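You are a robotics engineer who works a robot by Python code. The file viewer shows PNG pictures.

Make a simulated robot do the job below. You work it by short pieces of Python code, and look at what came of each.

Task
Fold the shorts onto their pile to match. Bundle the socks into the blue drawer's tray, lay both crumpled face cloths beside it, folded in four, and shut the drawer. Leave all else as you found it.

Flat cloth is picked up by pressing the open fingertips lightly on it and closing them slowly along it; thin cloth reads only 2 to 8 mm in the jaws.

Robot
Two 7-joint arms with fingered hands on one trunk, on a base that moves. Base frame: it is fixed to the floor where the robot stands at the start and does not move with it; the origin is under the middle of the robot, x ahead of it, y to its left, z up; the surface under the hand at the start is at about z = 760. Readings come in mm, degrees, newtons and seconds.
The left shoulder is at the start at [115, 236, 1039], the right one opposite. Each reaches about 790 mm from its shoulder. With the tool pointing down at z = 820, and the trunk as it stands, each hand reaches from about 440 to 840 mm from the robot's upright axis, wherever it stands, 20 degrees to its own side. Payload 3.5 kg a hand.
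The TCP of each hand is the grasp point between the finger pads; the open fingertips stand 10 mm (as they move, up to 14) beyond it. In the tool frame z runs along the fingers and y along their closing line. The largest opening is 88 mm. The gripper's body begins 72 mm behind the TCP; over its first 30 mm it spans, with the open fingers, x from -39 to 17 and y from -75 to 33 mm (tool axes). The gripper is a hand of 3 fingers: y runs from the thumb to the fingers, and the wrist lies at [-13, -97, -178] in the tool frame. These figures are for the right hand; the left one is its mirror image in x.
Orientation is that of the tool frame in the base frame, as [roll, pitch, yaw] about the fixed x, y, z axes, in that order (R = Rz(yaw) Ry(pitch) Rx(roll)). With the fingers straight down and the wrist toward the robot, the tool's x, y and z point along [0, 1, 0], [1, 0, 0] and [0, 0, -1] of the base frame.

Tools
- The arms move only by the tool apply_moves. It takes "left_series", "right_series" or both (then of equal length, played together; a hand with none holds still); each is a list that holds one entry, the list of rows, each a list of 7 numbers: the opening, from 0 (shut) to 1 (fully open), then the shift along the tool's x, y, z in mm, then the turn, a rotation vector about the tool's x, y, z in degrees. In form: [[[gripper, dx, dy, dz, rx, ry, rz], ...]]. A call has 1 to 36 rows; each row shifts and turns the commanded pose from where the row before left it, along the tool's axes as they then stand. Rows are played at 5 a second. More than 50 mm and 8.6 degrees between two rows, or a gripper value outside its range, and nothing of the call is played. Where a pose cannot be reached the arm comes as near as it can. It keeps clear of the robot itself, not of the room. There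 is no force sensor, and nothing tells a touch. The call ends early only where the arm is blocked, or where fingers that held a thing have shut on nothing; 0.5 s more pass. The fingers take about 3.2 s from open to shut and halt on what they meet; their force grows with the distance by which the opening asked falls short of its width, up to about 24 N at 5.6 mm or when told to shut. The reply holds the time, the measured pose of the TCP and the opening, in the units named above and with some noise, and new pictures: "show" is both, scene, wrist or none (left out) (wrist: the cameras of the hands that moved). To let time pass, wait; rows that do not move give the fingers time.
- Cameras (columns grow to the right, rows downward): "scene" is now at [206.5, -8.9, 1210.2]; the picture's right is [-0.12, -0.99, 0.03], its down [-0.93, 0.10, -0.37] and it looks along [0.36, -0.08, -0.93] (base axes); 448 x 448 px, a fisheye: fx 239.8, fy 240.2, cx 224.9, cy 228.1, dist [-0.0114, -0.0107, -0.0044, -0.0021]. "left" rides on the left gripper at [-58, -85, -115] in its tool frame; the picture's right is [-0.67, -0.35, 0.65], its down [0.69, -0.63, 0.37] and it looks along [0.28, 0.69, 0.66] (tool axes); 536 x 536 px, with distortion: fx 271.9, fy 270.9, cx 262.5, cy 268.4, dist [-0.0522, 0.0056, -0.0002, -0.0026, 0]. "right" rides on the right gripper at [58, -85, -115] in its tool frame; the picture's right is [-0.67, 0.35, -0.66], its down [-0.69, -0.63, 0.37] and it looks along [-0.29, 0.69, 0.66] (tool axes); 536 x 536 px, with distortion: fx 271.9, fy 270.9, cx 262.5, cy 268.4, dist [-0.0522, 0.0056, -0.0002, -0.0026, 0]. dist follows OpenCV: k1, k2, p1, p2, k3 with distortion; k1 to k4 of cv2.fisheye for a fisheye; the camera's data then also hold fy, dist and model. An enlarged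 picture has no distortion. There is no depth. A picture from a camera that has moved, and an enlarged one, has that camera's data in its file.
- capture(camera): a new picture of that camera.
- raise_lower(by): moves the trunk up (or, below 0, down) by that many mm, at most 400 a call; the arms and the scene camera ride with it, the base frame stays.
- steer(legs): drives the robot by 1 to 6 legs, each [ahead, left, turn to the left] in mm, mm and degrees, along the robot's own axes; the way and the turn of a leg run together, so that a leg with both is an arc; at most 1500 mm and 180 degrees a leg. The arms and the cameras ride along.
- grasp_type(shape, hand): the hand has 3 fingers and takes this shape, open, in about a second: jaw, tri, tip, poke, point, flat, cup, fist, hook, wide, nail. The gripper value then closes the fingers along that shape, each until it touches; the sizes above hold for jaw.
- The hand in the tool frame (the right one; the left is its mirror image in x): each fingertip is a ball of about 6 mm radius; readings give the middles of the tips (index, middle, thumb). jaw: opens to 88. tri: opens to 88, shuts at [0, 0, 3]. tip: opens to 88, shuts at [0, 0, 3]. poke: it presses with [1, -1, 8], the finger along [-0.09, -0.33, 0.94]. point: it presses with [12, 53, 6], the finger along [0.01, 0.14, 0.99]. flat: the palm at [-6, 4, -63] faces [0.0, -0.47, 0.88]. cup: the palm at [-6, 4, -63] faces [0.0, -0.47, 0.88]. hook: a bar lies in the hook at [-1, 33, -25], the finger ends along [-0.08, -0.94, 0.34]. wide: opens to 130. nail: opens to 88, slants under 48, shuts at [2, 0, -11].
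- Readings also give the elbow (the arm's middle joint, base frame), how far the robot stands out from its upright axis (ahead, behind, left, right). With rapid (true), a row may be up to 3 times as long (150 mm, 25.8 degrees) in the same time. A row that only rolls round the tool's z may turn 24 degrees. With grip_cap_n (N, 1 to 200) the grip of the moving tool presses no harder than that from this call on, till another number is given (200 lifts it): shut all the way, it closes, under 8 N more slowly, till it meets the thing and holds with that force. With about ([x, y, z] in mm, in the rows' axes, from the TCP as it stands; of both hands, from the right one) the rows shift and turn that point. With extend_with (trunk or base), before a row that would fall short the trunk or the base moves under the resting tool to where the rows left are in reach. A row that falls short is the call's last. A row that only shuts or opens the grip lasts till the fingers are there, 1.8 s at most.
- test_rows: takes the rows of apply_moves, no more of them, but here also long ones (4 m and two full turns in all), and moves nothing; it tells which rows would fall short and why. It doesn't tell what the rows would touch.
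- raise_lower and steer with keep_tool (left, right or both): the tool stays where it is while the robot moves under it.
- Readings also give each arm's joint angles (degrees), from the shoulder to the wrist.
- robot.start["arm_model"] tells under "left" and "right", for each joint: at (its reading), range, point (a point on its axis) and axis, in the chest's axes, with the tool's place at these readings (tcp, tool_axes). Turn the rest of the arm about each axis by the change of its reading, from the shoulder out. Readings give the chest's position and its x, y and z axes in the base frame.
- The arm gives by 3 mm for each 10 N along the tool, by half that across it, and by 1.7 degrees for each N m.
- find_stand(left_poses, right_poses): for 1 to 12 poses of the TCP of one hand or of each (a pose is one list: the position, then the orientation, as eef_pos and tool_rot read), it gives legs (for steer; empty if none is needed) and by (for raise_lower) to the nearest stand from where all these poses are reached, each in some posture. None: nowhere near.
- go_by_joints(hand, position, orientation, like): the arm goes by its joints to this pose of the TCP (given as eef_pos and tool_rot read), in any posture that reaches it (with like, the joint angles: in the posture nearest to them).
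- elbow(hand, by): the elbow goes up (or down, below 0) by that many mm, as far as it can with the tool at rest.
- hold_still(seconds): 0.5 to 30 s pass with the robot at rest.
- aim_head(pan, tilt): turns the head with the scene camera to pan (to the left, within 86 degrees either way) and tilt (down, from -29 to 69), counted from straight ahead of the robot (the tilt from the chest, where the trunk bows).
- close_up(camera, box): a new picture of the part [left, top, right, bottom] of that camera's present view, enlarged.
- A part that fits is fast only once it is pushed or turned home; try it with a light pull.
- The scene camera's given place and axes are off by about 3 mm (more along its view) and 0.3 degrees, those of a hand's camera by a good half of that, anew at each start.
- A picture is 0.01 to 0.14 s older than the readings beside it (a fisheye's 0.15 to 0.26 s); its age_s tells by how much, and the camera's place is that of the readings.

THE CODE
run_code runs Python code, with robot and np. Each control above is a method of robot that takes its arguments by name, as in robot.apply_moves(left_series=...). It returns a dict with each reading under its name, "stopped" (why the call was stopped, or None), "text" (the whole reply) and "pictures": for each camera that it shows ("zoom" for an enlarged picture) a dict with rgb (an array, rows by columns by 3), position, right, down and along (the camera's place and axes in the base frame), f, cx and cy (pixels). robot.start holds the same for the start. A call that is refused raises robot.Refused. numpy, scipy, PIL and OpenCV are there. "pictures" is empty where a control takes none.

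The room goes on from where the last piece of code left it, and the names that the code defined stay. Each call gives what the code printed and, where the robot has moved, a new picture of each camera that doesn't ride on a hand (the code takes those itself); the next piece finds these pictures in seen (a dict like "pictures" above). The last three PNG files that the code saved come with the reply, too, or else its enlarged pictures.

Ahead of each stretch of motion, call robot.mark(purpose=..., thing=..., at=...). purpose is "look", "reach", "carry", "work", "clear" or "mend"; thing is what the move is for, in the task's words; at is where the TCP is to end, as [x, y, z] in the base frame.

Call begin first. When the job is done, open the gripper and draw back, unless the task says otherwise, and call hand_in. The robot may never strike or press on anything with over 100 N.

Request:
begin()

```text
The code runs in /workdir/runs/start0.
clock: 0.0
left_eef_pos: [511.1, 231.1, 954.0]
left_tool_rot: [-180.0, 0.0, 90.1]
left_finger_gap: 87.5
left_shape: jaw
left_fingertips: [[-5.0, 48.9, 2.4], [9.1, 50.2, 3.7], [0.5, -50.3, 1.1]]
left_joint angles: [75.5, 79.5, -35.1, 127.9, 104.0, -108.5, 98.7]
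left_elbow: [282.0, 488.0, 1055.0]
right_eef_pos: [552.3, -183.9, 842.5]
right_tool_rot: [-179.9, 0.0, 90.0]
right_finger_gap: 87.5
right_shape: jaw
right_fingertips: [[5.0, 48.6, 1.6], [-9.3, 50.0, 3.7], [0.1, -49.5, 0.5]]
right_joint angles: [126.2, 69.4, -118.9, 121.3, -140.3, 60.1, -101.7]
right_elbow: [330.0, -411.0, 1171.0]
trunk travel left (down, up): [-127.0, 327.0]
robot x, y, heading: [1.2, -2.3, 0.1]
stands out: [620.0, 240.0, 560.0, 490.0]
chest position: [58.4, 0.3, 1040.8]
chest axes: [[0.9594, -0.0001, -0.2821], [0.0, 1.0, -0.0003], [0.2821, 0.0003, 0.9594]]
head pan, tilt: [-7.0, 52.3]
at 0 s; pictures: scene
```

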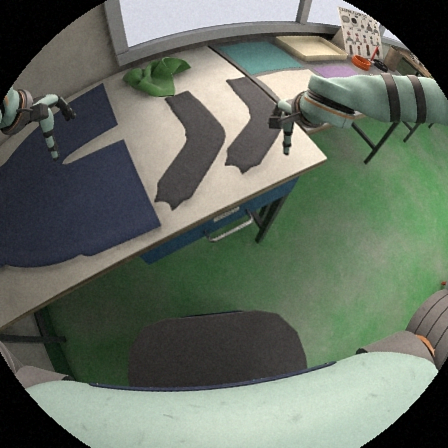

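```python
import numpy as np, cv2, json
from PIL import Image
print(robot.start.keys())
for k,v in robot.start.items():
    if k not in('pictures','text'): print(k, v)
def save(p,name,scale=1):
    im=Image.fromarray(np.asarray(p['rgb']).astype(np.uint8))
    if scale!=1: im=im.resize((int(im.width*scale),int(im.height*scale)),Image.LANCZOS)
    im.save(name)
r=robot.capture(camera='scene'); S0=r['pictures']['scene']; save(S0,'s.png',2)
print({k:v for k,v in S0.items() if k!='rgb'})
r=robot.capture(camera='left'); L0=r['pictures']['left']; save(L0,'l.png',1.5)
r=robot.capture(camera='right'); R0=r['pictures']['right']; save(R0,'r.png',1.5)
print({k:v for k,v in R0.items() if k!='rgb'})
```

```text
dict_keys(['stopped', 'text', 'clock', 'left_eef_pos', 'left_tool_rot', 'left_finger_gap', 'left_shape', 'left_fingertips', 'left_joint angles', 'left_elbow', 'right_eef_pos', 'right_tool_rot', 'right_finger_gap', 'right_shape', 'right_fingertips', 'right_joint angles', 'right_elbow', 'trunk travel left (down, up)', 'robot x, y, heading', 'stands out', 'chest position', 'chest axes', 'head pan, tilt', 'pictures', 'arm_model'])
stopped None
clock 0.0
left_eef_pos [511.1, 231.1, 954.0]
left_tool_rot [-180.0, 0.0, 90.1]
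left_finger_gap 87.5
left_shape jaw
left_fingertips [[-5.0, 48.9, 2.4], [9.1, 50.2, 3.7], [0.5, -50.3, 1.1]]
left_joint angles [75.5, 79.5, -35.1, 127.9, 104.0, -108.5, 98.7]
left_elbow [282.0, 488.0, 1055.0]
right_eef_pos [552.3, -183.9, 842.5]
right_tool_rot [-179.9, 0.0, 90.0]
right_finger_gap 87.5
right_shape jaw
right_fingertips [[5.0, 48.6, 1.6], [-9.3, 50.0, 3.7], [0.1, -49.5, 0.5]]
right_joint angles [126.2, 69.4, -118.9, 121.3, -140.3, 60.1, -101.7]
right_elbow [330.0, -411.0, 1171.0]
trunk travel left (down, up) [-127.0, 327.0]
robot x, y, heading [1.2, -2.3, 0.1]
stands out [620.0, 240.0, 560.0, 490.0]
chest position [58.4, 0.3, 1040.8]
chest axes [[0.9594, -0.0001, -0.2821], [0.0, 1.0, -0.0003], [0.2821, 0.0003, 0.9594]]
head pan, tilt [-7.0, 52.3]
arm_model {'left': {'at': [75.48, 79.46, -35.06, 127.95, 104.04, -108.53, 98.74], 'range': [[-66.0, 170.0], [-23.0, 147.0], [-147.0, 147.0], [2.0, 144.0], [-164.0, 164.0], [-164.0, 164.0], [-172.0, 172.0]], 'point': [[35.4, 172.7, 0.3], [54.6, 235.7, 14.7], [95.2, 315.2, 28.5], [210.0, 487.7, 76.7], [257.5, 417.6, 121.9], [310.3, 243.1, 189.4], [354.6, 243.1, 156.7]], 'axis': [[0.0013, -0.9553, -0.2958], [0.2468, -0.2863, 0.9258], [-0.4497, -0.8801, -0.1523], [0.5609, -0.1455, -0.815], [-0.2716, 0.8976, -0.3472], [-0.9106, 0.1299, -0.3923], [-0.805, -0.0008, 0.5933]], 'slides': [False, False, False, False, False, False, False], 'tcp': [454.0, 230.5, 46.7], 'tool_axes': [[-0.0015, 1.0, -0.0007], [0.9583, 0.0017, 0.2858], [0.2858, -0.0002, -0.9583]]}, 'right': {'at': [126.18, 69.42, -118.87, 121.29, -140.26, 60.15, -101.73], 'range': [[-66.0, 170.0], [-23.0, 147.0], [-147.0, 147.0], [2.0, 144.0], [-164.0, 164.0], [-164.0, 164.0], [-172.0, 172.0]], 'point': [[35.4, -173.3, 0.2], [51.3, -231.4, 30.5], [95.8, -289.9, 83.0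], [223.9, -411.7, 201.5], [291.3, -348.6, 175.5], [381.9, -197.1, 94.1], [426.1, -197.1, 61.5]], 'axis': [[-0.0012, -0.9554, 0.2952], [0.5936, -0.2383, -0.7687], [0.492, -0.6485, 0.5809], [-0.2122, 0.5578, 0.8024], [0.466, 0.7795, -0.4186], [-0.1011, 0.1763, -0.9791], [0.8045, -0.0002, -0.5939]], 'slides': [False, False, False, False, False, False, False], 'tcp': [525.5, -184.4, -48.7], 'tool_axes': [[0.0004, 1.0, 0.0002], [0.9585, -0.0004, 0.2851], [0.2851, 0.0001, -0.9585]]}}
{'position': array([ 206.5,   -8.9, 1210.2]), 'right': array([-0.1178, -0.9924,  0.0349]), 'down': array([-0.9257,  0.097 , -0.3657]), 'along': array([ 0.3595, -0.0754, -0.9301]), 'f': 239.8, 'cx': 224.9, 'cy': 228.1, 'fy': 240.2, 'dist': array([-0.0114, -0.0107, -0.0044, -0.0021]), 'model': 'fisheye', 'age_s': 0.162}
{'position': array([ 467.6, -126.1,  958.7]), 'right': array([ 0.3493, -0.6685,  0.6566]), 'down': array([-0.6296, -0.6864, -0.364 ]), 'along': array([ 0.694 , -0.2863, -0.6606]), 'f': 271.9, 'cx': 262.5, 'cy': 268.4, 'fy': 270.9, 'dist': array([-0.0522,  0.0056, -0.0002, -0.0026,  0.    ]), 'model': 'radial', 'age_s': 0.052}
at 0 s; pictures: s.png, l.png, r.png
```

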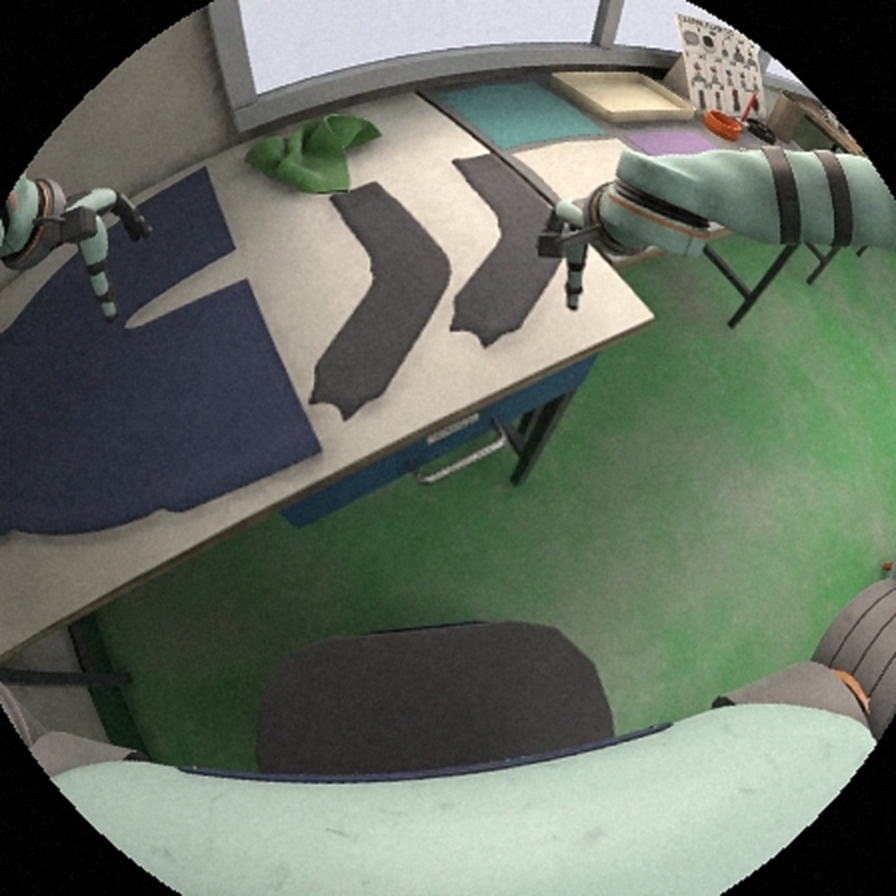

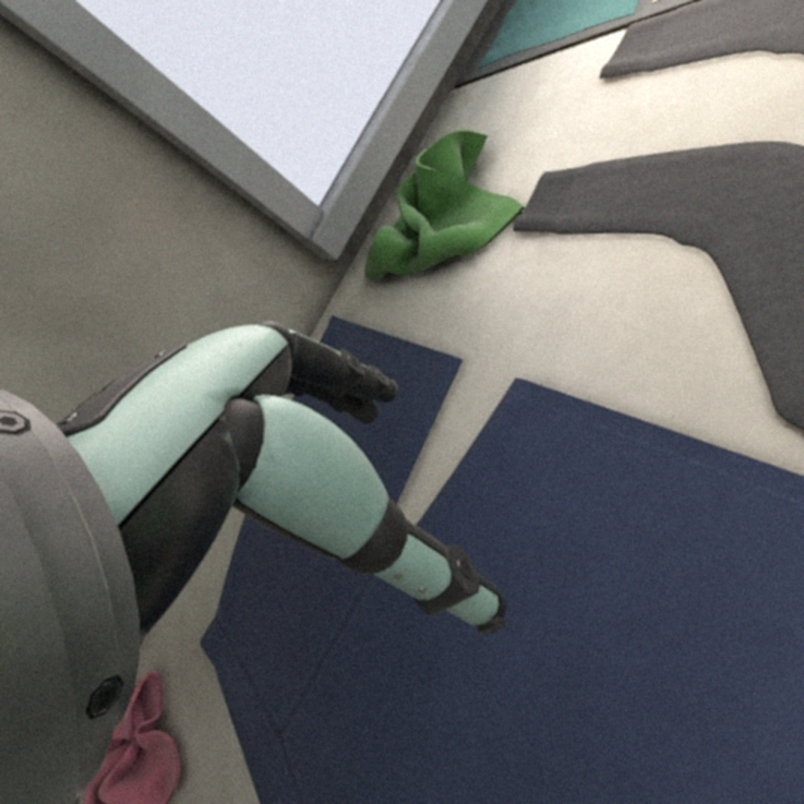

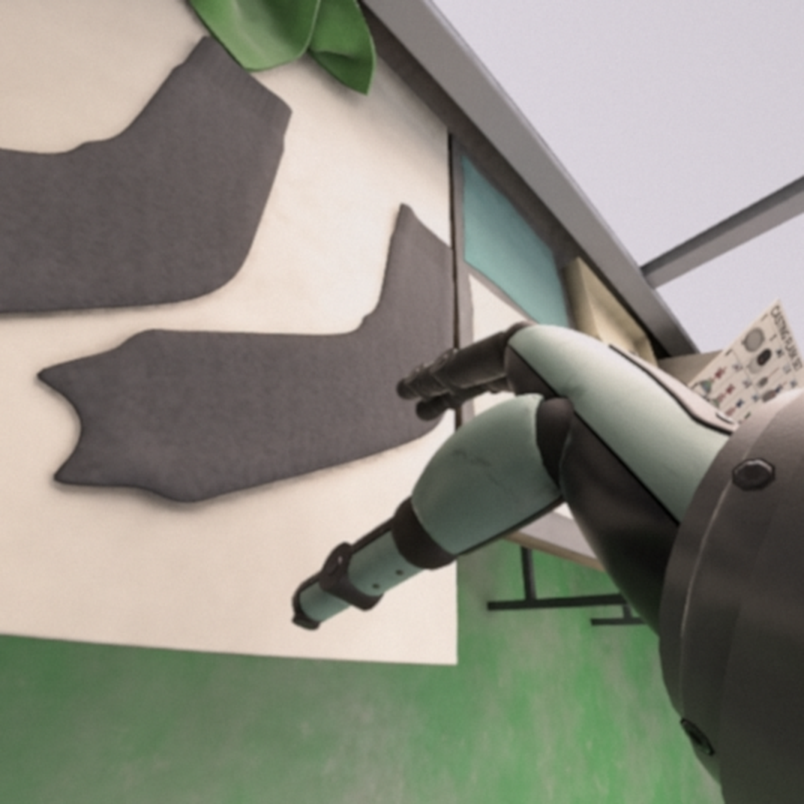

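```python
robot.mark(purpose="look", thing="shorts and their pile", at=[511,231,954])
r=robot.aim_head(pan=48,tilt=38); S1=r['pictures']['scene']; save(S1,'s.png',2)
print(r['text'])
```

```text
clock: 1.6
left_eef_pos: [511.3, 231.0, 953.6]
left_tool_rot: [-179.9, 0.1, 90.1]
left_finger_gap: 87.5
left_shape: jaw
left_fingertips: [[-5.0, 48.9, 2.4], [9.1, 50.2, 3.7], [0.5, -50.3, 1.1]]
left_joint angles: [75.5, 79.4, -35.1, 127.9, 104.0, -108.5, 98.7]
left_elbow: [282.0, 488.0, 1055.0]
right_eef_pos: [552.5, -184.1, 842.6]
right_tool_rot: [-179.9, 0.0, 90.0]
right_finger_gap: 87.8
right_shape: jaw
right_fingertips: [[5.0, 48.6, 1.6], [-9.3, 50.0, 3.7], [0.1, -49.5, 0.5]]
right_joint angles: [126.2, 69.4, -118.9, 121.2, -140.1, 60.1, -101.9]
right_elbow: [330.0, -411.0, 1171.0]
trunk travel left (down, up): [-127.0, 327.0]
robot x, y, heading: [1.2, -2.3, 0.1]
stands out: [620.0, 240.0, 560.0, 490.0]
chest position: [58.4, 0.3, 1040.8]
chest axes: [[0.9594, -0.0001, -0.2821], [0.0, 1.0, -0.0003], [0.2821, 0.0003, 0.9594]]
head pan, tilt: [48.0, 37.9]
at 2 s; pictures: scene, s.png
```

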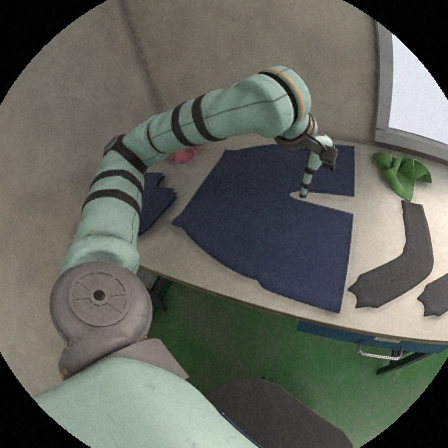

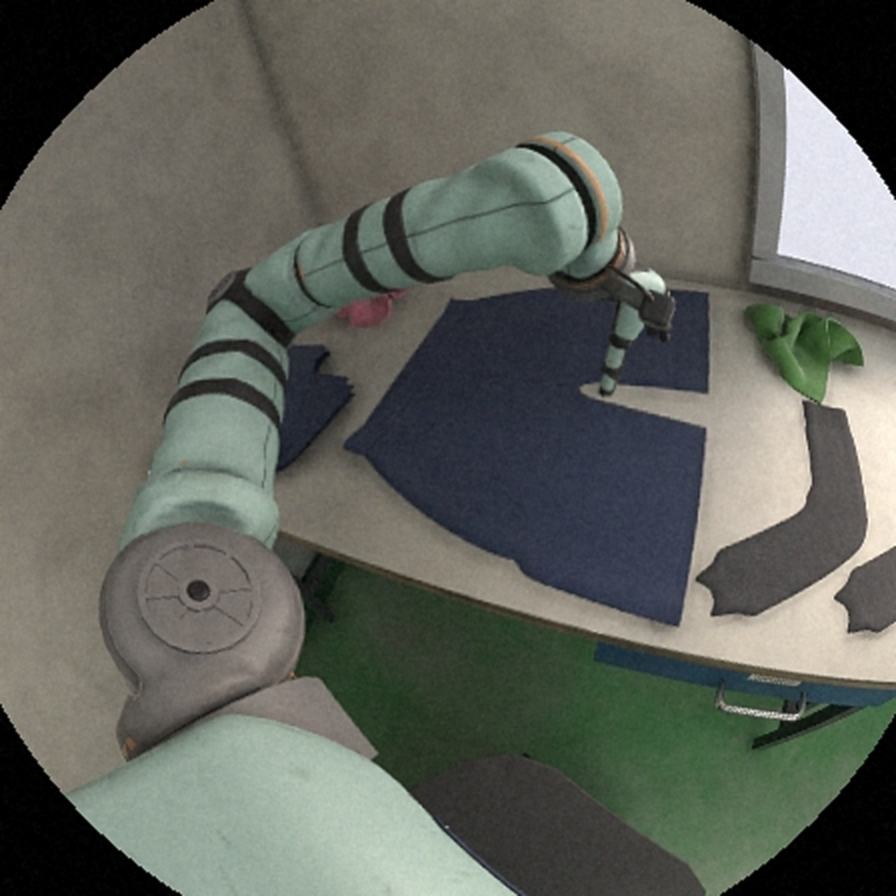

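```python
from scipy.spatial.transform import Rotation as Rot
def proj(p,P):
    P=np.asarray(P,float); sh=P.shape[:-1]; P=P.reshape(-1,3)
    d=P-np.asarray(p['position']); x=d@np.asarray(p['right']); y=d@np.asarray(p['down']); z=d@np.asarray(p['along'])
    m=p.get('model'); k=p.get('dist'); fy=p.get('fy',p['f'])
    if m=='fisheye':
        r=np.hypot(x,y); th=np.arctan2(r,z); t2=th*th
        td=th*(1+k[0]*t2+k[1]*t2**2+k[2]*t2**3+k[3]*t2**4)
        u=p['f']*td*x/np.maximum(r,1e-9)+p['cx']; v=fy*td*y/np.maximum(r,1e-9)+p['cy']
        bad=th>1.45
    else:
        bad=z<1; zz=np.maximum(z,1e-6); a=x/zz; b=y/zz
        if k is not None and m is not None and np.any(k):
            r2=a*a+b*b; bad|=r2>3.2; r2=np.minimum(r2,4); rad=1+k[0]*r2+k[1]*r2**2+k[4]*r2**3
            a,b=a*rad+2*k[2]*a*b+k[3]*(r2+2*a*a), b*rad+k[2]*(r2+2*b*b)+2*k[3]*a*b
        u=p['f']*a+p['cx']; v=fy*b+p['cy']
    u=np.where(bad,-1e4,u); v=np.where(bad,-1e4,v)
    return np.stack([u,v],-1).reshape(sh+(2,))
def ray(p,uv):
    m=p.get('model'); k=p.get('dist'); fy=p.get('fy',p['f'])
    a=(uv[0]-p['cx'])/p['f']; b=(uv[1]-p['cy'])/fy
    if m=='fisheye':
        td=np.hypot(a,b); th=td
        for _ in range(30):
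            t2=th*th; th=td/(1+k[0]*t2+k[1]*t2**2+k[2]*t2**3+k[3]*t2**4)
        s=np.sin(th)/max(td,1e-9); d=np.array([a*s,b*s,np.cos(th)])
    else:
        if k is not None and m is not None and np.any(k):
            K=np.array([[p['f'],0,p['cx']],[0,fy,p['cy']],[0,0,1.]])
            a,b=cv2.undistortPointsIter(np.array([[uv]],float),K,np.asarray(k,float),None,None,(3,50,1e-9))[0,0]
        d=np.array([a,b,1.])
    d=d[0]*np.asarray(p['right'])+d[1]*np.asarray(p['down'])+d[2]*np.asarray(p['along'])
    return np.asarray(p['position'],float), d/np.linalg.norm(d)
def hit(p,uv,z=760):
    o,d=ray(p,uv); return o+d*(z-o[2])/d[2]
def tri(obs):
    A=np.zeros((3,3)); b=np.zeros(3); rs=[ray(p,uv) for p,uv in obs]
    for o,d in rs:
        M=np.eye(3)-np.outer(d,d); A+=M; b+=M@o
    X=np.linalg.solve(A,b)
    return X,[round(float(np.linalg.norm(np.cross(X-o,d))),1) for o,d in rs]
np.set_printoptions(precision=1,suppress=True)
# correspondences
print('sock1 cuff corner', tri([(S0,(331/2,197/2)),(L0,(515/1.5,229/1.5)),(R0,(207/1.5,37/1.5))]))
print('sock1 cuff corner2', tri([(S0,(378/2,181/2)),(L0,(544/1.5,173/1.5)),(R0,(291/1.5,109/1.5))]))
print('table corner', tri([(S0,(654/2,317/2)),(R0,(457/1.5,664/1.5))]))
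print('shorts hem', tri([(S0,(248/2,279/2)),(L0,(517/1.5,378/1.5)),(S1,(706/2,428/2))]))
print('shorts hem', tri([(S0,(235/2,248/2)),(L0,(462/1.5,360/1.5)),(S1,(709/2,393/2))]))
for uv in [(654,317),(320,483),(0,658),(415,93)]: print(hit(S0,(uv[0]/2,uv[1]/2)))
for uv in [(280,530),(600,630),(895,683)]: print(hit(S1,(uv[0]/2,uv[1]/2)))
```

```text
sock1 cuff corner (array([804.7,  80.6, 767.2]), [1.1, 2.0, 2.1])
sock1 cuff corner2 (array([838.9,  11.5, 763.6]), [0.5, 1.4, 1.3])
table corner (array([ 550.4, -337.2,  757.2]), [2.5, 2.5])
shorts hem (array([654.2, 188.8, 765.2]), [0.7, 1.3, 1.4])
shorts hem (array([711.6, 214. , 773.6]), [1.7, 1.0, 2.5])
[ 545.7 -332.7  760. ]
[365.4  87.7 760. ]
[159.3 577.3 760. ]
[1183.   -68.6  760. ]
[176.1 537.3 760. ]
[345.3 143.9 760. ]
[ 487.1 -205.4  760. ]
at 2 s; pictures: none, as the robot has not moved
```

```python
TH=np.radians(22.8)
def T2B(u,v,z=None):
    c,s=np.cos(TH),np.sin(TH); x,y=u*c-v*s,u*s+v*c
    return np.array([x,y]) if z is None else np.array([x,y,z],float)
def B2T(P):
    c,s=np.cos(TH),np.sin(TH); P=np.asarray(P,float); o=P.copy(); o[...,0]=P[...,0]*c+P[...,1]*s; o[...,1]=-P[...,0]*s+P[...,1]*c; return o
def topmap(p,ur=(250,1150),vr=(-650,1100),z=762,res=1.5,grid=100,name=None,gain=1.0,gamma=1.0,lines=True):
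    us=np.arange(ur[1],ur[0],-res); vs=np.arange(vr[1],vr[0],-res)
    V,U=np.meshgrid(vs,us); c,s=np.cos(TH),np.sin(TH)
    P=np.stack([U*c-V*s,U*s+V*c,np.full_like(U,z,dtype=float)],-1)
    uv=proj(p,P).astype(np.float32)
    im=cv2.remap(np.asarray(p['rgb']).astype(np.uint8),uv[...,0],uv[...,1],cv2.INTER_CUBIC)
    im=(np.clip((im/255.*gain),0,1)**gamma*255).astype(np.uint8)
    raw=im.copy()
    ov=im.copy()
    for u in np.arange(np.ceil(ur[0]/grid)*grid,ur[1],grid):
        y=int(round((ur[1]-u)/res))
        if lines: cv2.line(ov,(0,y),(im.shape[1],y),(255,255,0),1)
    for v in np.arange(np.ceil(vr[0]/grid)*grid,vr[1],grid):
        x=int(round((vr[1]-v)/res))
        if lines: cv2.line(ov,(x,0),(x,im.shape[0]),(255,255,0),1)
    im=cv2.addWeighted(ov,0.3,im,0.7,0)
    for u in np.arange(np.ceil(ur[0]/grid)*grid,ur[1],grid):
        y=int(round((ur[1]-u)/res)); cv2.putText(im,str(int(u)),(2,y+4),0,0.42,(255,60,60),1,cv2.LINE_AA)
    for v in np.arange(np.ceil(vr[0]/grid)*grid,vr[1],grid):
        x=int(round((vr[1]-v)/res)); cv2.putText(im,str(int(v)),(x-14,12),0,0.42,(255,60,60),1,cv2.LINE_AA)
    if name: Image.fromarray(im).save(name)
    return im
topmap(S0,name='a.png',gamma=0.8);topmap(S1,name='b.png',gamma=0.8);
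r=robot.close_up(camera='scene',box=[110,130,230,250]); Z=r['pictures']['zoom']; save(Z,'c.png'); print({k:(v if k!='rgb' else v.shape) for k,v in Z.items()})
```

```text
{'position': array([ 196.5,   64.5, 1234.3]), 'right': array([ 0.7, -0.7, -0.2]), 'down': array([-0.6, -0.5, -0.6]), 'along': array([ 0.3,  0.6, -0.7]), 'f': 769.7, 'cx': 430.4, 'cy': 368.9, 'age_s': 0.176, 'rgb': (448, 448, 3)}
at 2 s; pictures: a.png, b.png, c.png
```

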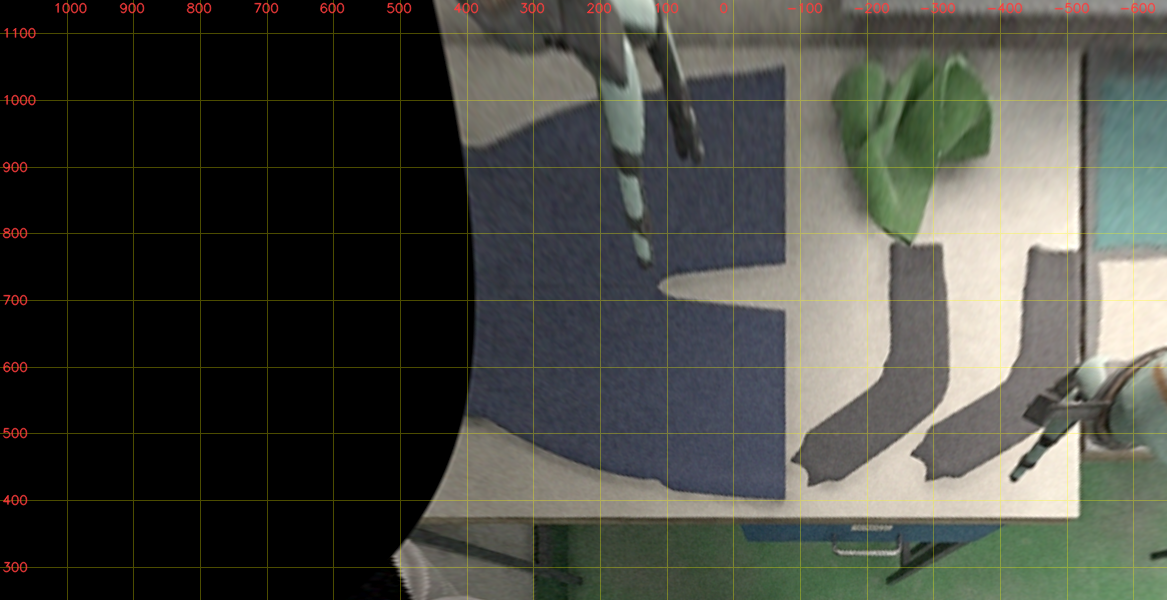

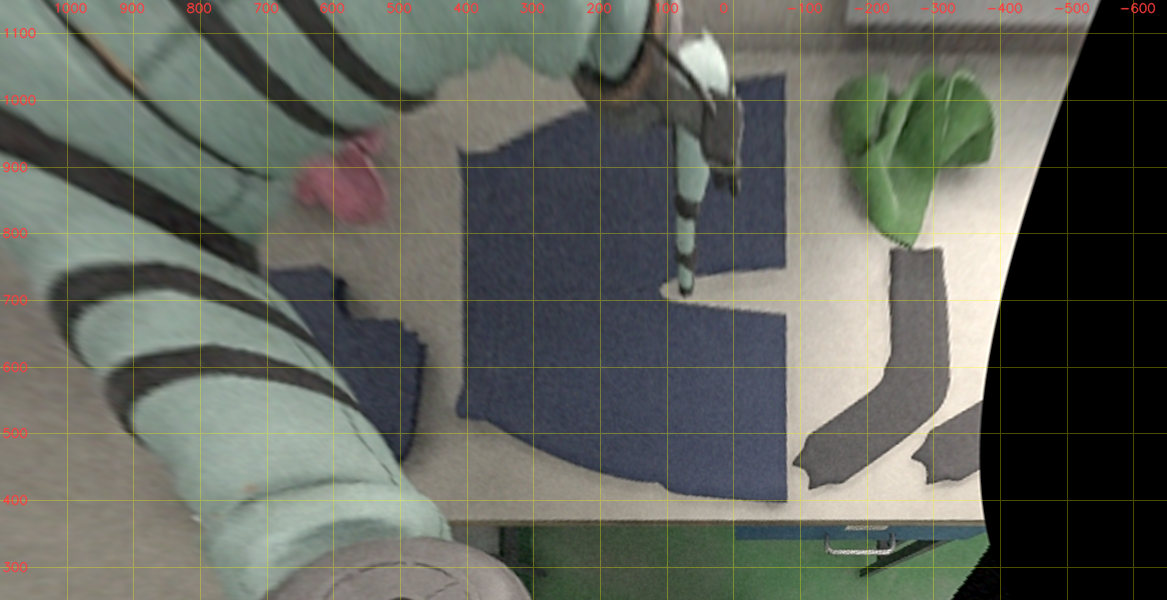

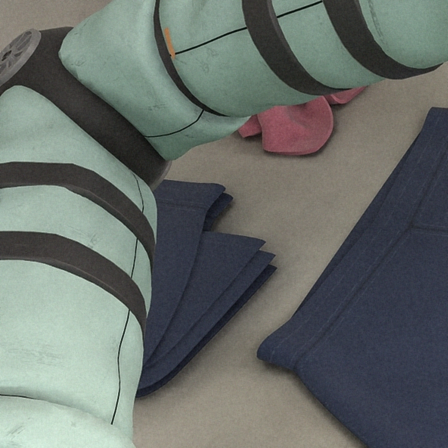

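```python
def zoom(box,name=None,cam='scene',gamma=1.0,scale=2):
    r=robot.close_up(camera=cam,box=[int(b) for b in box]); Z=r['pictures']['zoom']
    if name:
        im=(np.asarray(Z['rgb'])/255.)**gamma*255
        im=Image.fromarray(im.astype(np.uint8)); im=im.resize((int(im.width*scale),int(im.height*scale)),Image.LANCZOS); im.save(name)
    return Z
Z1=zoom([160,130,360,330],'a.png',gamma=0.7)
Z2=zoom([130,160,200,240],'b.png',gamma=0.6)
Z3=zoom([330,140,448,330],'c.png',gamma=0.7)
for z in (0,150,300): print(z,B2T(hit(S0,(224,311),z)),hit(S0,(224,311),z),hit(S0,(130,370),z),hit(S0,(305,360),z))
```

```text
0 [ 198.7 -138.4    0. ] [236.8 -50.6   0. ] [-47.9 467.6   0. ] [ -92.4 -431.7    0. ]
150 [ 197.2 -132.2  150. ] [233.1 -45.4 150. ] [-16.4 408.5 150. ] [ -55.3 -379.3  150. ]
300 [ 195.8 -126.   300. ] [229.3 -40.3 300. ] [ 15.2 349.4 300. ] [ -18.3 -326.9  300. ]
at 2 s; pictures: a.png, b.png, c.png
```

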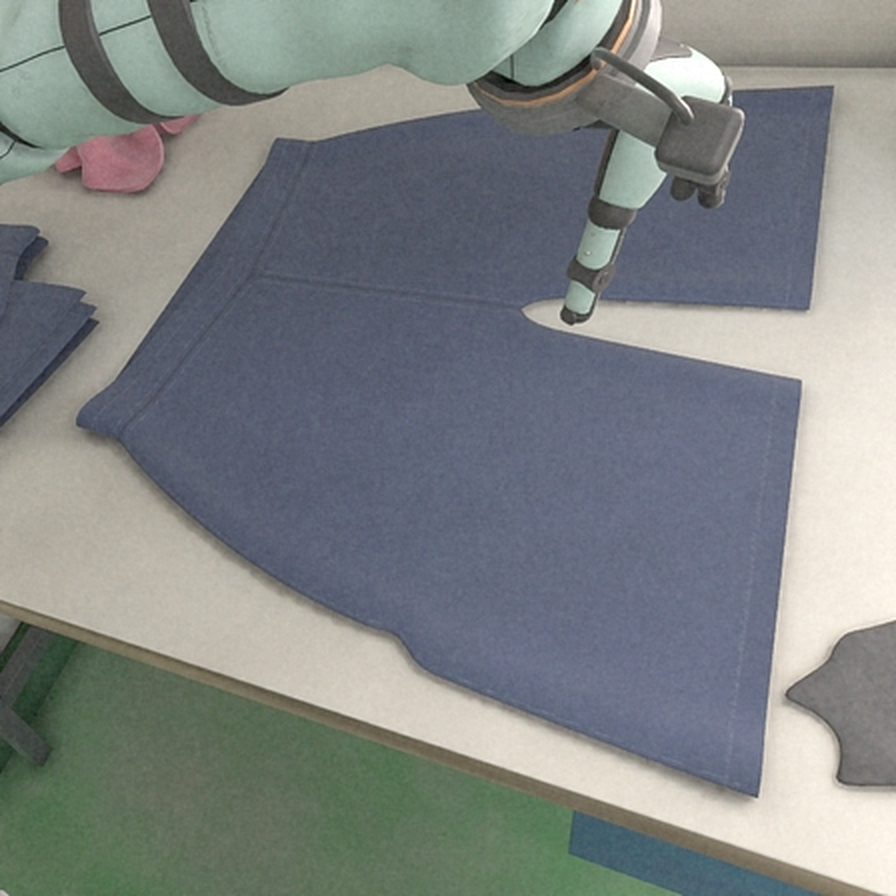

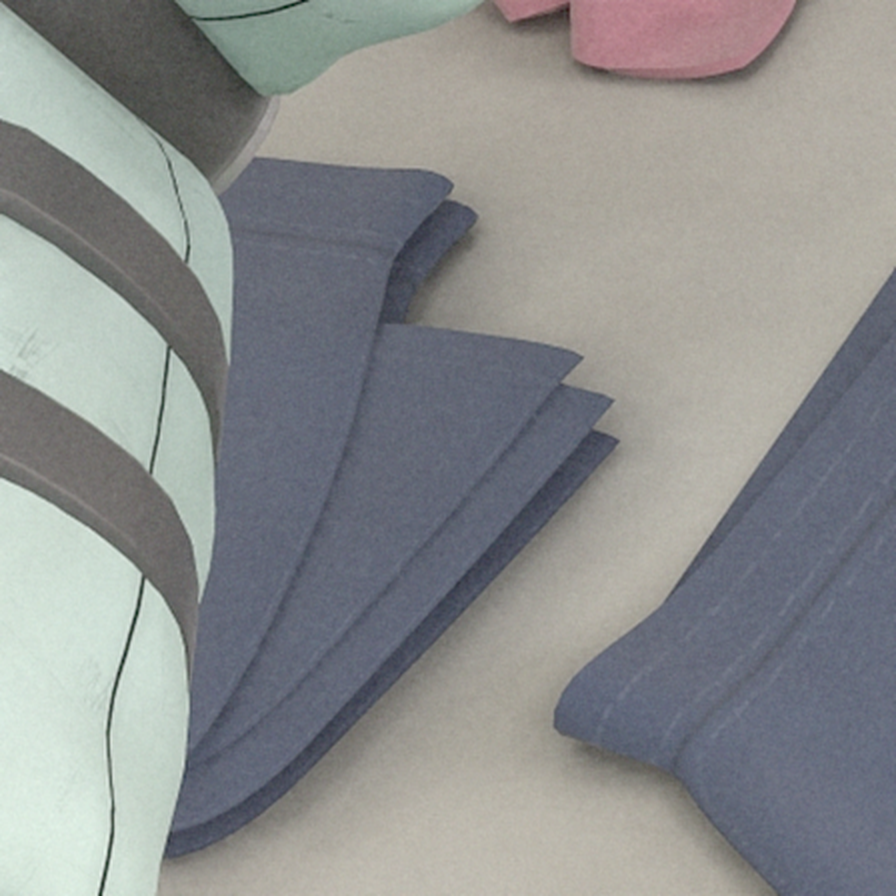

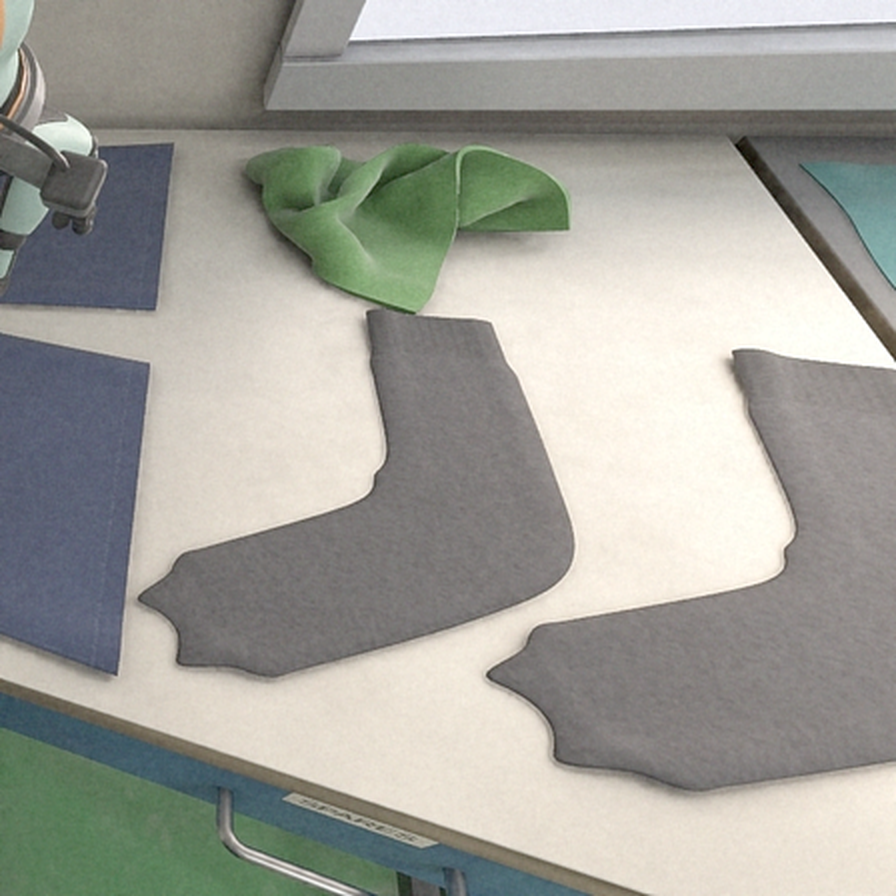

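```python
from scipy.optimize import least_squares
AM=robot.start['arm_model']
ST=dict(r if 'chest position' in r else robot.start)
def upd(r):
    global ST
    if 'chest position' in r: ST={k:v for k,v in r.items() if k!='pictures'}
    return r
def fk_chest(h,q):
    m=AM[h]; R=np.eye(3); t=np.zeros(3); pts=[]
    for i in range(7):
        a=np.array(m['axis'][i]); a/=np.linalg.norm(a); p=np.array(m['point'][i])
        pts.append(R@p+t)
        Ri=Rot.from_rotvec(a*np.radians(q[i]-m['at'][i])).as_matrix()
        t=R@(p-Ri@p)+t; R=R@Ri
    return R@np.array(m['tcp'])+t, R@np.array(m['tool_axes']).T, np.array(pts)
def chest(st=None):
    st=st or ST; return np.array(st['chest position']),np.array(st['chest axes']).T
def fk(h,q,ch=None):
    cp,cR=ch or chest(); p,R,pts=fk_chest(h,q); return cR@p+cp,cR@R,pts@cR.T+cp
def ik(h,P,R,q0=None,ch=None,w=0.02,margin=3):
    q0=np.array(ST[h+'_joint angles'] if q0 is None else q0,float); rg=np.array(AM[h]['range'])
    lo,hi=rg[:,0]+margin,rg[:,1]-margin
    def f(q):
        p,Rr,_=fk(h,q,ch); return np.r_[p-P,Rot.from_matrix(Rr@R.T).as_rotvec()*200,w*(q-q0)]
    s=least_squares(f,np.clip(q0,lo+.01,hi-.01),bounds=(lo,hi),max_nfev=80)
    return s.x,np.linalg.norm(s.fun[:6])
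def Rrpy(rpy): return Rot.from_euler('xyz',rpy,degrees=True).as_matrix()
def rpy(R): return Rot.from_matrix(R).as_euler('xyz',degrees=True)
R0d=np.array([[0,1,0],[1,0,0],[0,0,-1.]]).T
def RT(yaw=0,pitch=0,roll=0,th=None):
    # tool orientation in table frame: yaw about vertical (0: thumb toward the robot), pitch>0: fingers point away along closing line, roll about tool y
    th=np.degrees(TH) if th is None else th
    return Rot.from_euler('z',th+yaw,degrees=True).as_matrix()@Rot.from_euler('y',-pitch,degrees=True).as_matrix()@Rot.from_euler('x',roll,degrees=True).as_matrix()@R0d
for h in('left','right'):
    p,R,pts=fk(h,ST[h+'_joint angles']); print(p,rpy(R),pts)
for h,y in(('left',215),('right',-215)):
  for pitch in(-30,0,20,40):
    print(h,pitch,[(x,int(ik(h,np.array([x,y,770.]),RT(0,pitch,th=0))[1])) for x in (250,300,350,400,450,750,800,850,900,950)])
def pose(u,v,z,R): return [float(a) for a in list(T2B(u,v,z))+list(rpy(R))]
print(robot.find_stand(left_poses=[pose(895,380,770,RT()),pose(549,380,775,RT())],right_poses=[pose(1015,-45,770,RT()),pose(429,-45,775,RT())]))
print(robot.find_stand(left_poses=[pose(895,380,770,RT())],right_poses=[pose(1015,-45,770,RT())]))
```

```text
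[507.4 231.2 957.5] [179.8  -0.   90.1] [[  92.4  173.  1031. ]
 [ 114.9  236.  1039.4]
 [ 157.7  315.5 1041.2]
 [ 281.4  488.1 1055.2]
 [ 339.8  418.  1085.1]
 [ 409.7  243.6 1134.9]
 [ 443.   243.7 1091.1]]
[ 548.8 -184.   845.9] [179.8   0.   90. ] [[  92.4 -173.  1031.1]
 [ 116.2 -231.1 1055.7]
 [ 173.7 -289.6 1093.5]
 [ 330.1 -411.3 1171.1]
 [ 387.4 -348.2 1127.1]
 [ 451.3 -196.7 1023.4]
 [ 484.5 -196.7  979.6]]
left -30 [(250, 61), (300, 28), (350, 0), (400, 0), (450, 0), (750, 36), (800, 72), (850, 108), (900, 145), (950, 184)]
left 0 [(250, 113), (300, 98), (350, 62), (400, 25), (450, 0), (750, 0), (800, 3), (850, 42), (900, 83), (950, 125)]
left 20 [(250, 82), (300, 83), (350, 74), (400, 48), (450, 11), (750, 0), (800, 0), (850, 7), (900, 51), (950, 97)]
left 40 [(250, 35), (300, 37), (350, 31), (400, 18), (450, 0), (750, 0), (800, 0), (850, 0), (900, 37), (950, 84)]
right -30 [(250, 63), (300, 30), (350, 0), (400, 0), (450, 0), (750, 52), (800, 81), (850, 113), (900, 148), (950, 185)]
right 0 [(250, 125), (300, 102), (350, 66), (400, 33), (450, 14), (750, 0), (800, 7), (850, 43), (900, 83), (950, 125)]
right 20 [(250, 102), (300, 94), (350, 91), (400, 84), (450, 70), (750, 2), (800, 0), (850, 7), (900, 52), (950, 97)]
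right 40 [(250, 98), (300, 83), (350, 78), (400, 86), (450, 73), (750, 47), (800, 35), (850, 15), (900, 39), (950, 86)]
{'stopped': None, 'text': 'legs: None\nby: None', 'legs': None, 'by': None, 'pictures': {}}
{'stopped': None, 'text': 'legs: [[150.0, 300.0, 0.0], [0.0, 0.0, 30.0]]\nby: 0.0', 'legs': [[150.0, 300.0, 0.0], [0.0, 0.0, 30.0]], 'by': 0.0, 'pictures': {}}
at 2 s; pictures: scene
```

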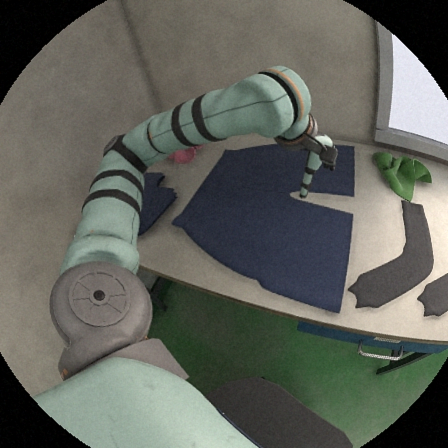

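```python
def leg_to(u,v,hd=0):
    x,y,h=ST['robot x, y, heading']; tgt=T2B(u,v); d=tgt-np.array([x,y]); a=np.radians(h)
    dl=np.array([d[0]*np.cos(a)+d[1]*np.sin(a),-d[0]*np.sin(a)+d[1]*np.cos(a)])
    t=np.radians(np.degrees(TH)+hd-h)
    if abs(t)>1e-4:
        M=np.array([[np.sin(t),-(1-np.cos(t))],[1-np.cos(t),np.sin(t)]])/t; dl=np.linalg.solve(M,dl)
    return [float(dl[0]),float(dl[1]),float(np.degrees(t))]
def status():
    x,y,h=ST['robot x, y, heading']
    print('t',ST['clock'],'stop',ST.get('stopped'),'base uv',B2T([x,y]),'hd',round(h-np.degrees(TH),1),'chest z',ST['chest position'][2],ST['trunk travel left (down, up)'])
    for hh in('left','right'):
        print(' ',hh,B2T(ST[hh+'_eef_pos']),ST[hh+'_tool_rot'],'gap',ST[hh+'_finger_gap'],'q',ST[hh+'_joint angles'])
def goto(u,v,hd=0,**k):
    r=upd(robot.steer(legs=[leg_to(u,v,hd)],**k)); status(); return r
robot.mark(purpose="reach", thing="shorts", at=list(T2B(520,400,954)))
r=goto(0,190)
r=upd(robot.aim_head(pan=28,tilt=36)); S2=r['pictures']['scene']; save(S2,'s.png',2)
topmap(S2,name='b.png',gamma=0.8,vr=(-550,1200));
```

```text
t 3.8 stop None base uv [  3.7 193.1] hd -0.1 chest z 1040.8 [-127.0, 327.0]
  left [510.6 424.6 954. ] [-179.9, 0.0, 113.0] gap 87.5 q [75.5, 79.5, -35.1, 127.9, 104.1, -108.5, 98.7]
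  right [552.2   9.5 842.5] [-179.9, 0.1, 112.8] gap 87.8 q [126.2, 69.4, -118.9, 121.2, -140.1, 60.1, -101.9]
at 5 s; pictures: scene, s.png, b.png
```

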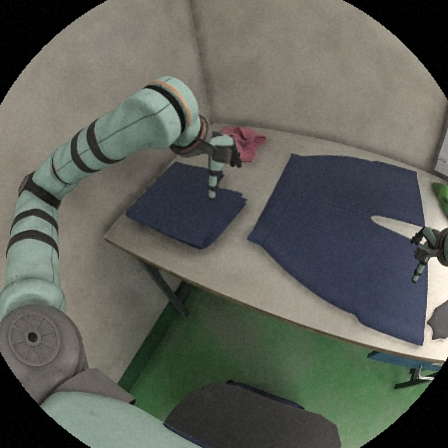

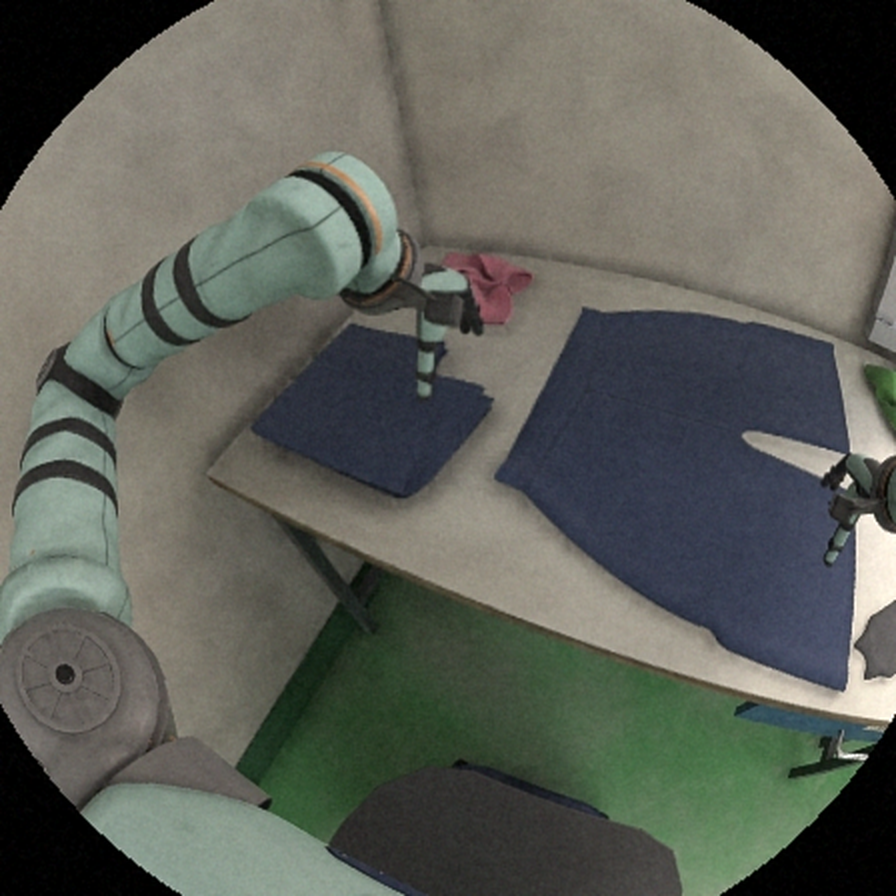

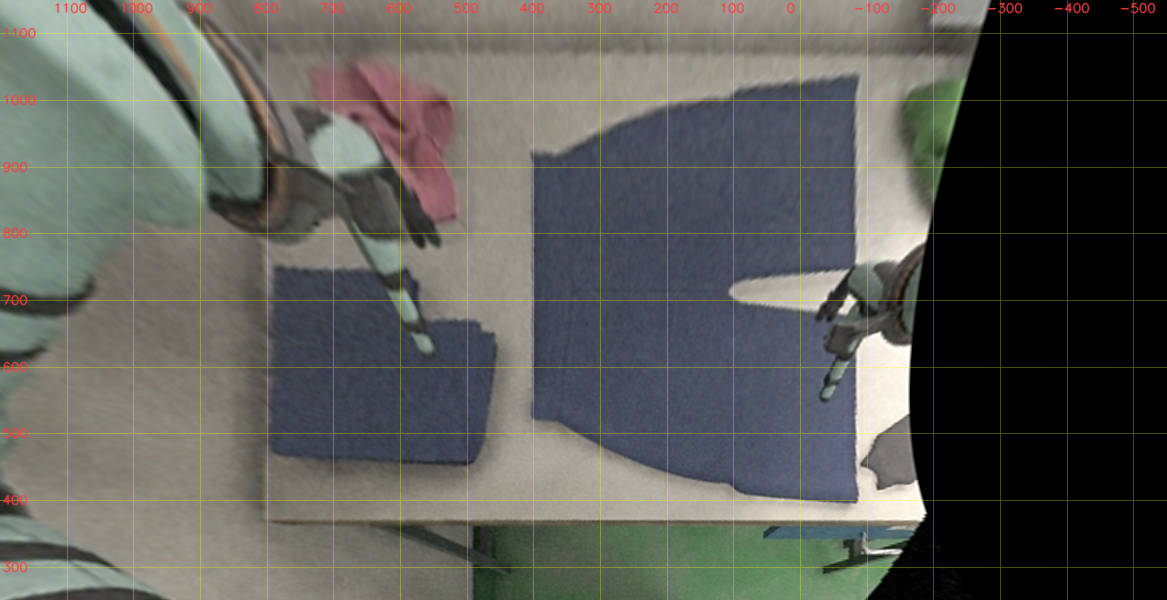

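```python
Zp=zoom([120,140,260,280],'a.png',gamma=0.55)
Zp2=zoom([175,165,255,255],'b.png',gamma=0.55)
Zp3=zoom([120,180,215,260],'c.png',gamma=0.55)
print(B2T(S2['position']))
for uv in [(262,800),(330,660),(375,595)]: print('baseboard floor',B2T(hit(S2,(uv[0]/2,uv[1]/2),0)))
for uv in [(208,473),(420,247)]: print('table',B2T(hit(S2,(uv[0]/2,uv[1]/2),760)))
```

```text
[ 215.4  234.5 1231.7]
baseboard floor [-173.9  782.2    0. ]
baseboard floor [286.4 829.2   0. ]
baseboard floor [516.5 816.    0. ]
table [373.9 800.5 760. ]
table [1060.7  815.5  760. ]
at 5 s; pictures: a.png, b.png, c.png
```

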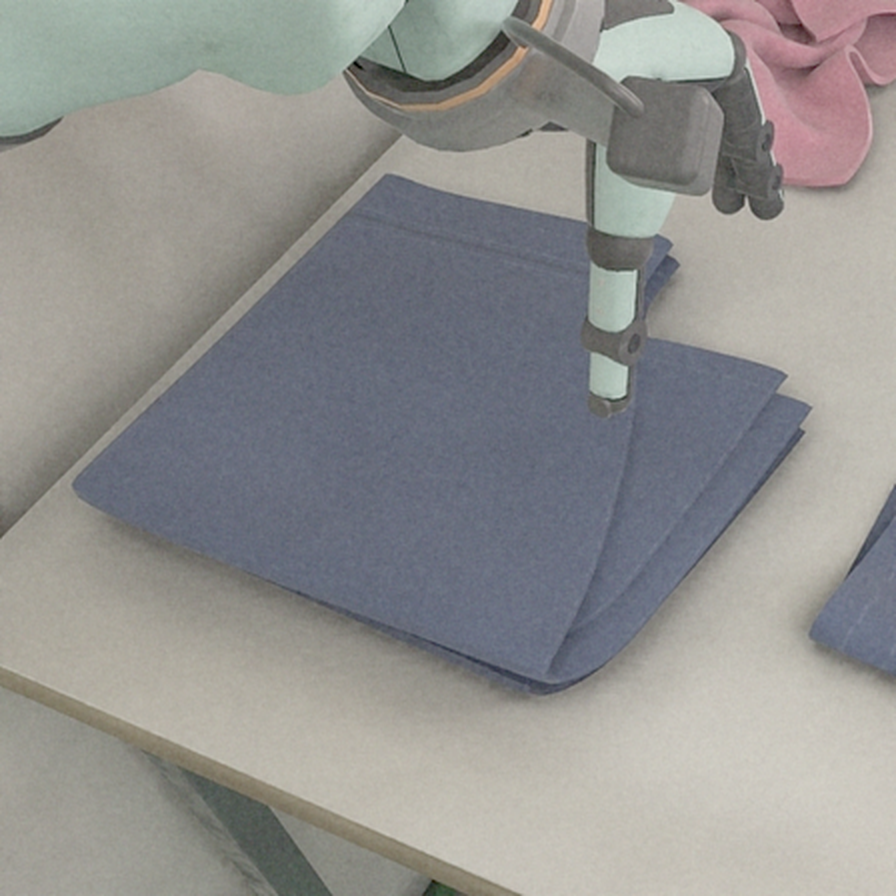

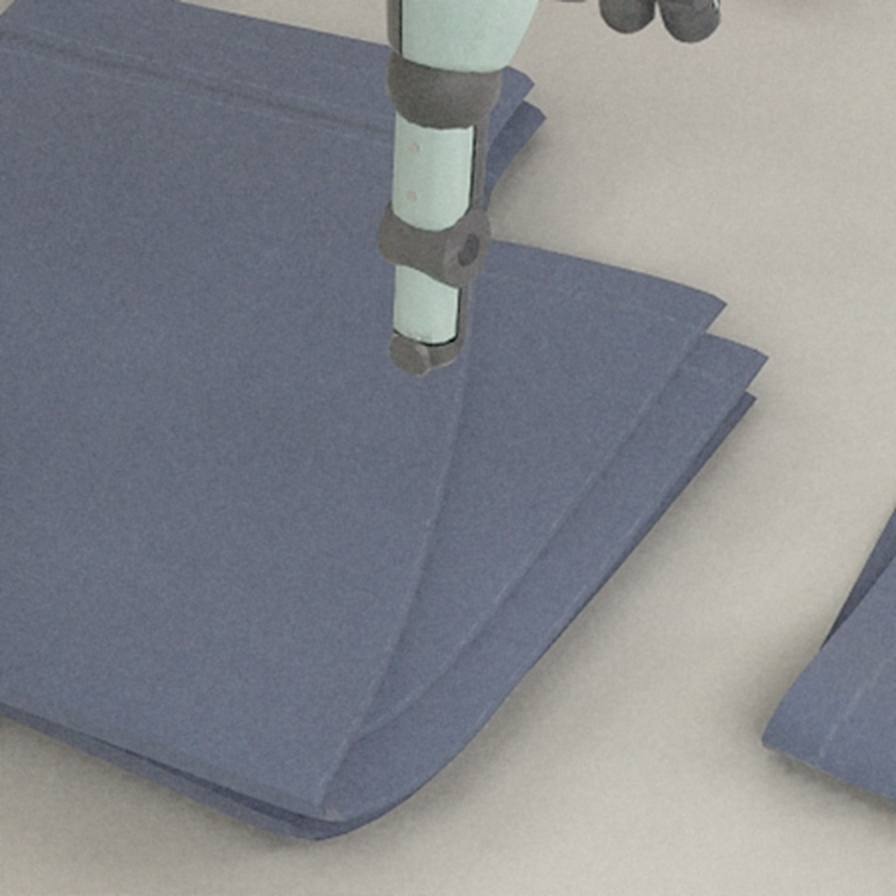

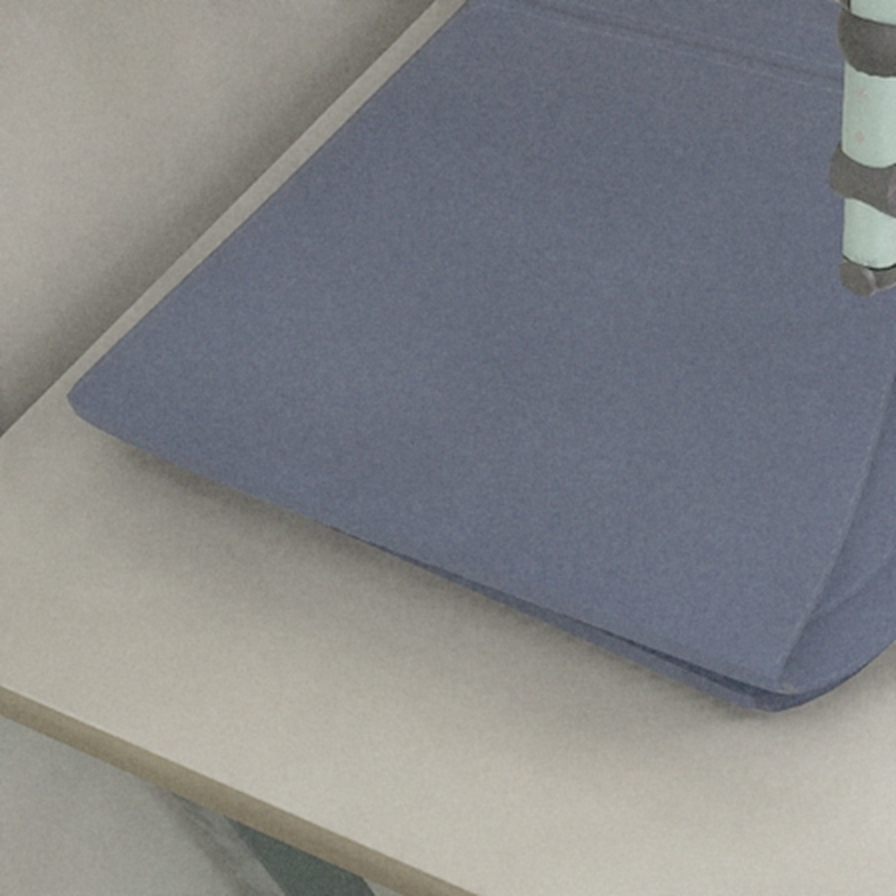

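```python
def tt(obs,s=2):
    X,e=tri([(p,((uv[0]+.5)/s-.5,(uv[1]+.5)/s-.5)) for p,uv in obs]); return B2T(X),e
def hT(p,uv,z=760,s=2): return B2T(hit(p,((uv[0]+.5)/s-.5,(uv[1]+.5)/s-.5),z))
print('wb1',tt([(Z2,(453,187)),(Zp2,(533,83))]))
print('wb2',tt([(Z2,(478,217)),(Zp2,(546,118))]))
print('h1',tt([(Z2,(584,357)),(Zp2,(727,303))]))
print('h2',tt([(Z2,(614,401)),(Zp2,(769,357))]))
print('h3',tt([(Z2,(620,440)),(Zp2,(755,399))]))
print('waist near',tt([(Z2,(556,728)),(Zp2,(763,742))]))
for z in(770,785):
  print(z,[hT(Zp,uv,z) for uv in[(388,175),(73,487),(548,678),(672,243),(787,375),(812,408)]])
Zs=zoom([230,130,448,348],'a.png',gamma=0.6)
topmap(Zs,ur=(350,1100),vr=(-150,500),res=0.8,z=764,grid=50,name='b.png',gamma=0.6);
topmap(Zp,ur=(350,850),vr=(400,850),res=0.6,z=780,grid=50,name='c.png',gamma=0.6);
```

```text
wb1 (array([708.7, 559.1, 790.7]), [0.5, 0.5])
wb2 (array([711.8, 558.3, 775.3]), [0.1, 0.1])
h1 (array([640.5, 462.2, 788.3]), [0.1, 0.1])
h2 (array([627.1, 443.8, 785.4]), [0.1, 0.1])
h3 (array([626.6, 448.8, 768.4]), [0.4, 0.4])
waist near (array([512.2, 395.5, 776.8]), [0.2, 0.2])
770 [array([740.1, 774.1, 770. ]), array([466.6, 779.3, 770. ]), array([456.7, 491.1, 770. ]), array([733.4, 575.5, 770. ]), array([657.9, 472.4, 770. ]), array([640.9, 451.6, 770. ])]
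785 [array([723.1, 756.5, 785. ]), array([458.4, 761.6, 785. ]), array([448.9, 482.8, 785. ]), array([716.5, 564.4, 785. ]), array([643.5, 464.6, 785. ]), array([627. , 444.5, 785. ])]
at 5 s; pictures: a.png, b.png, c.png
```

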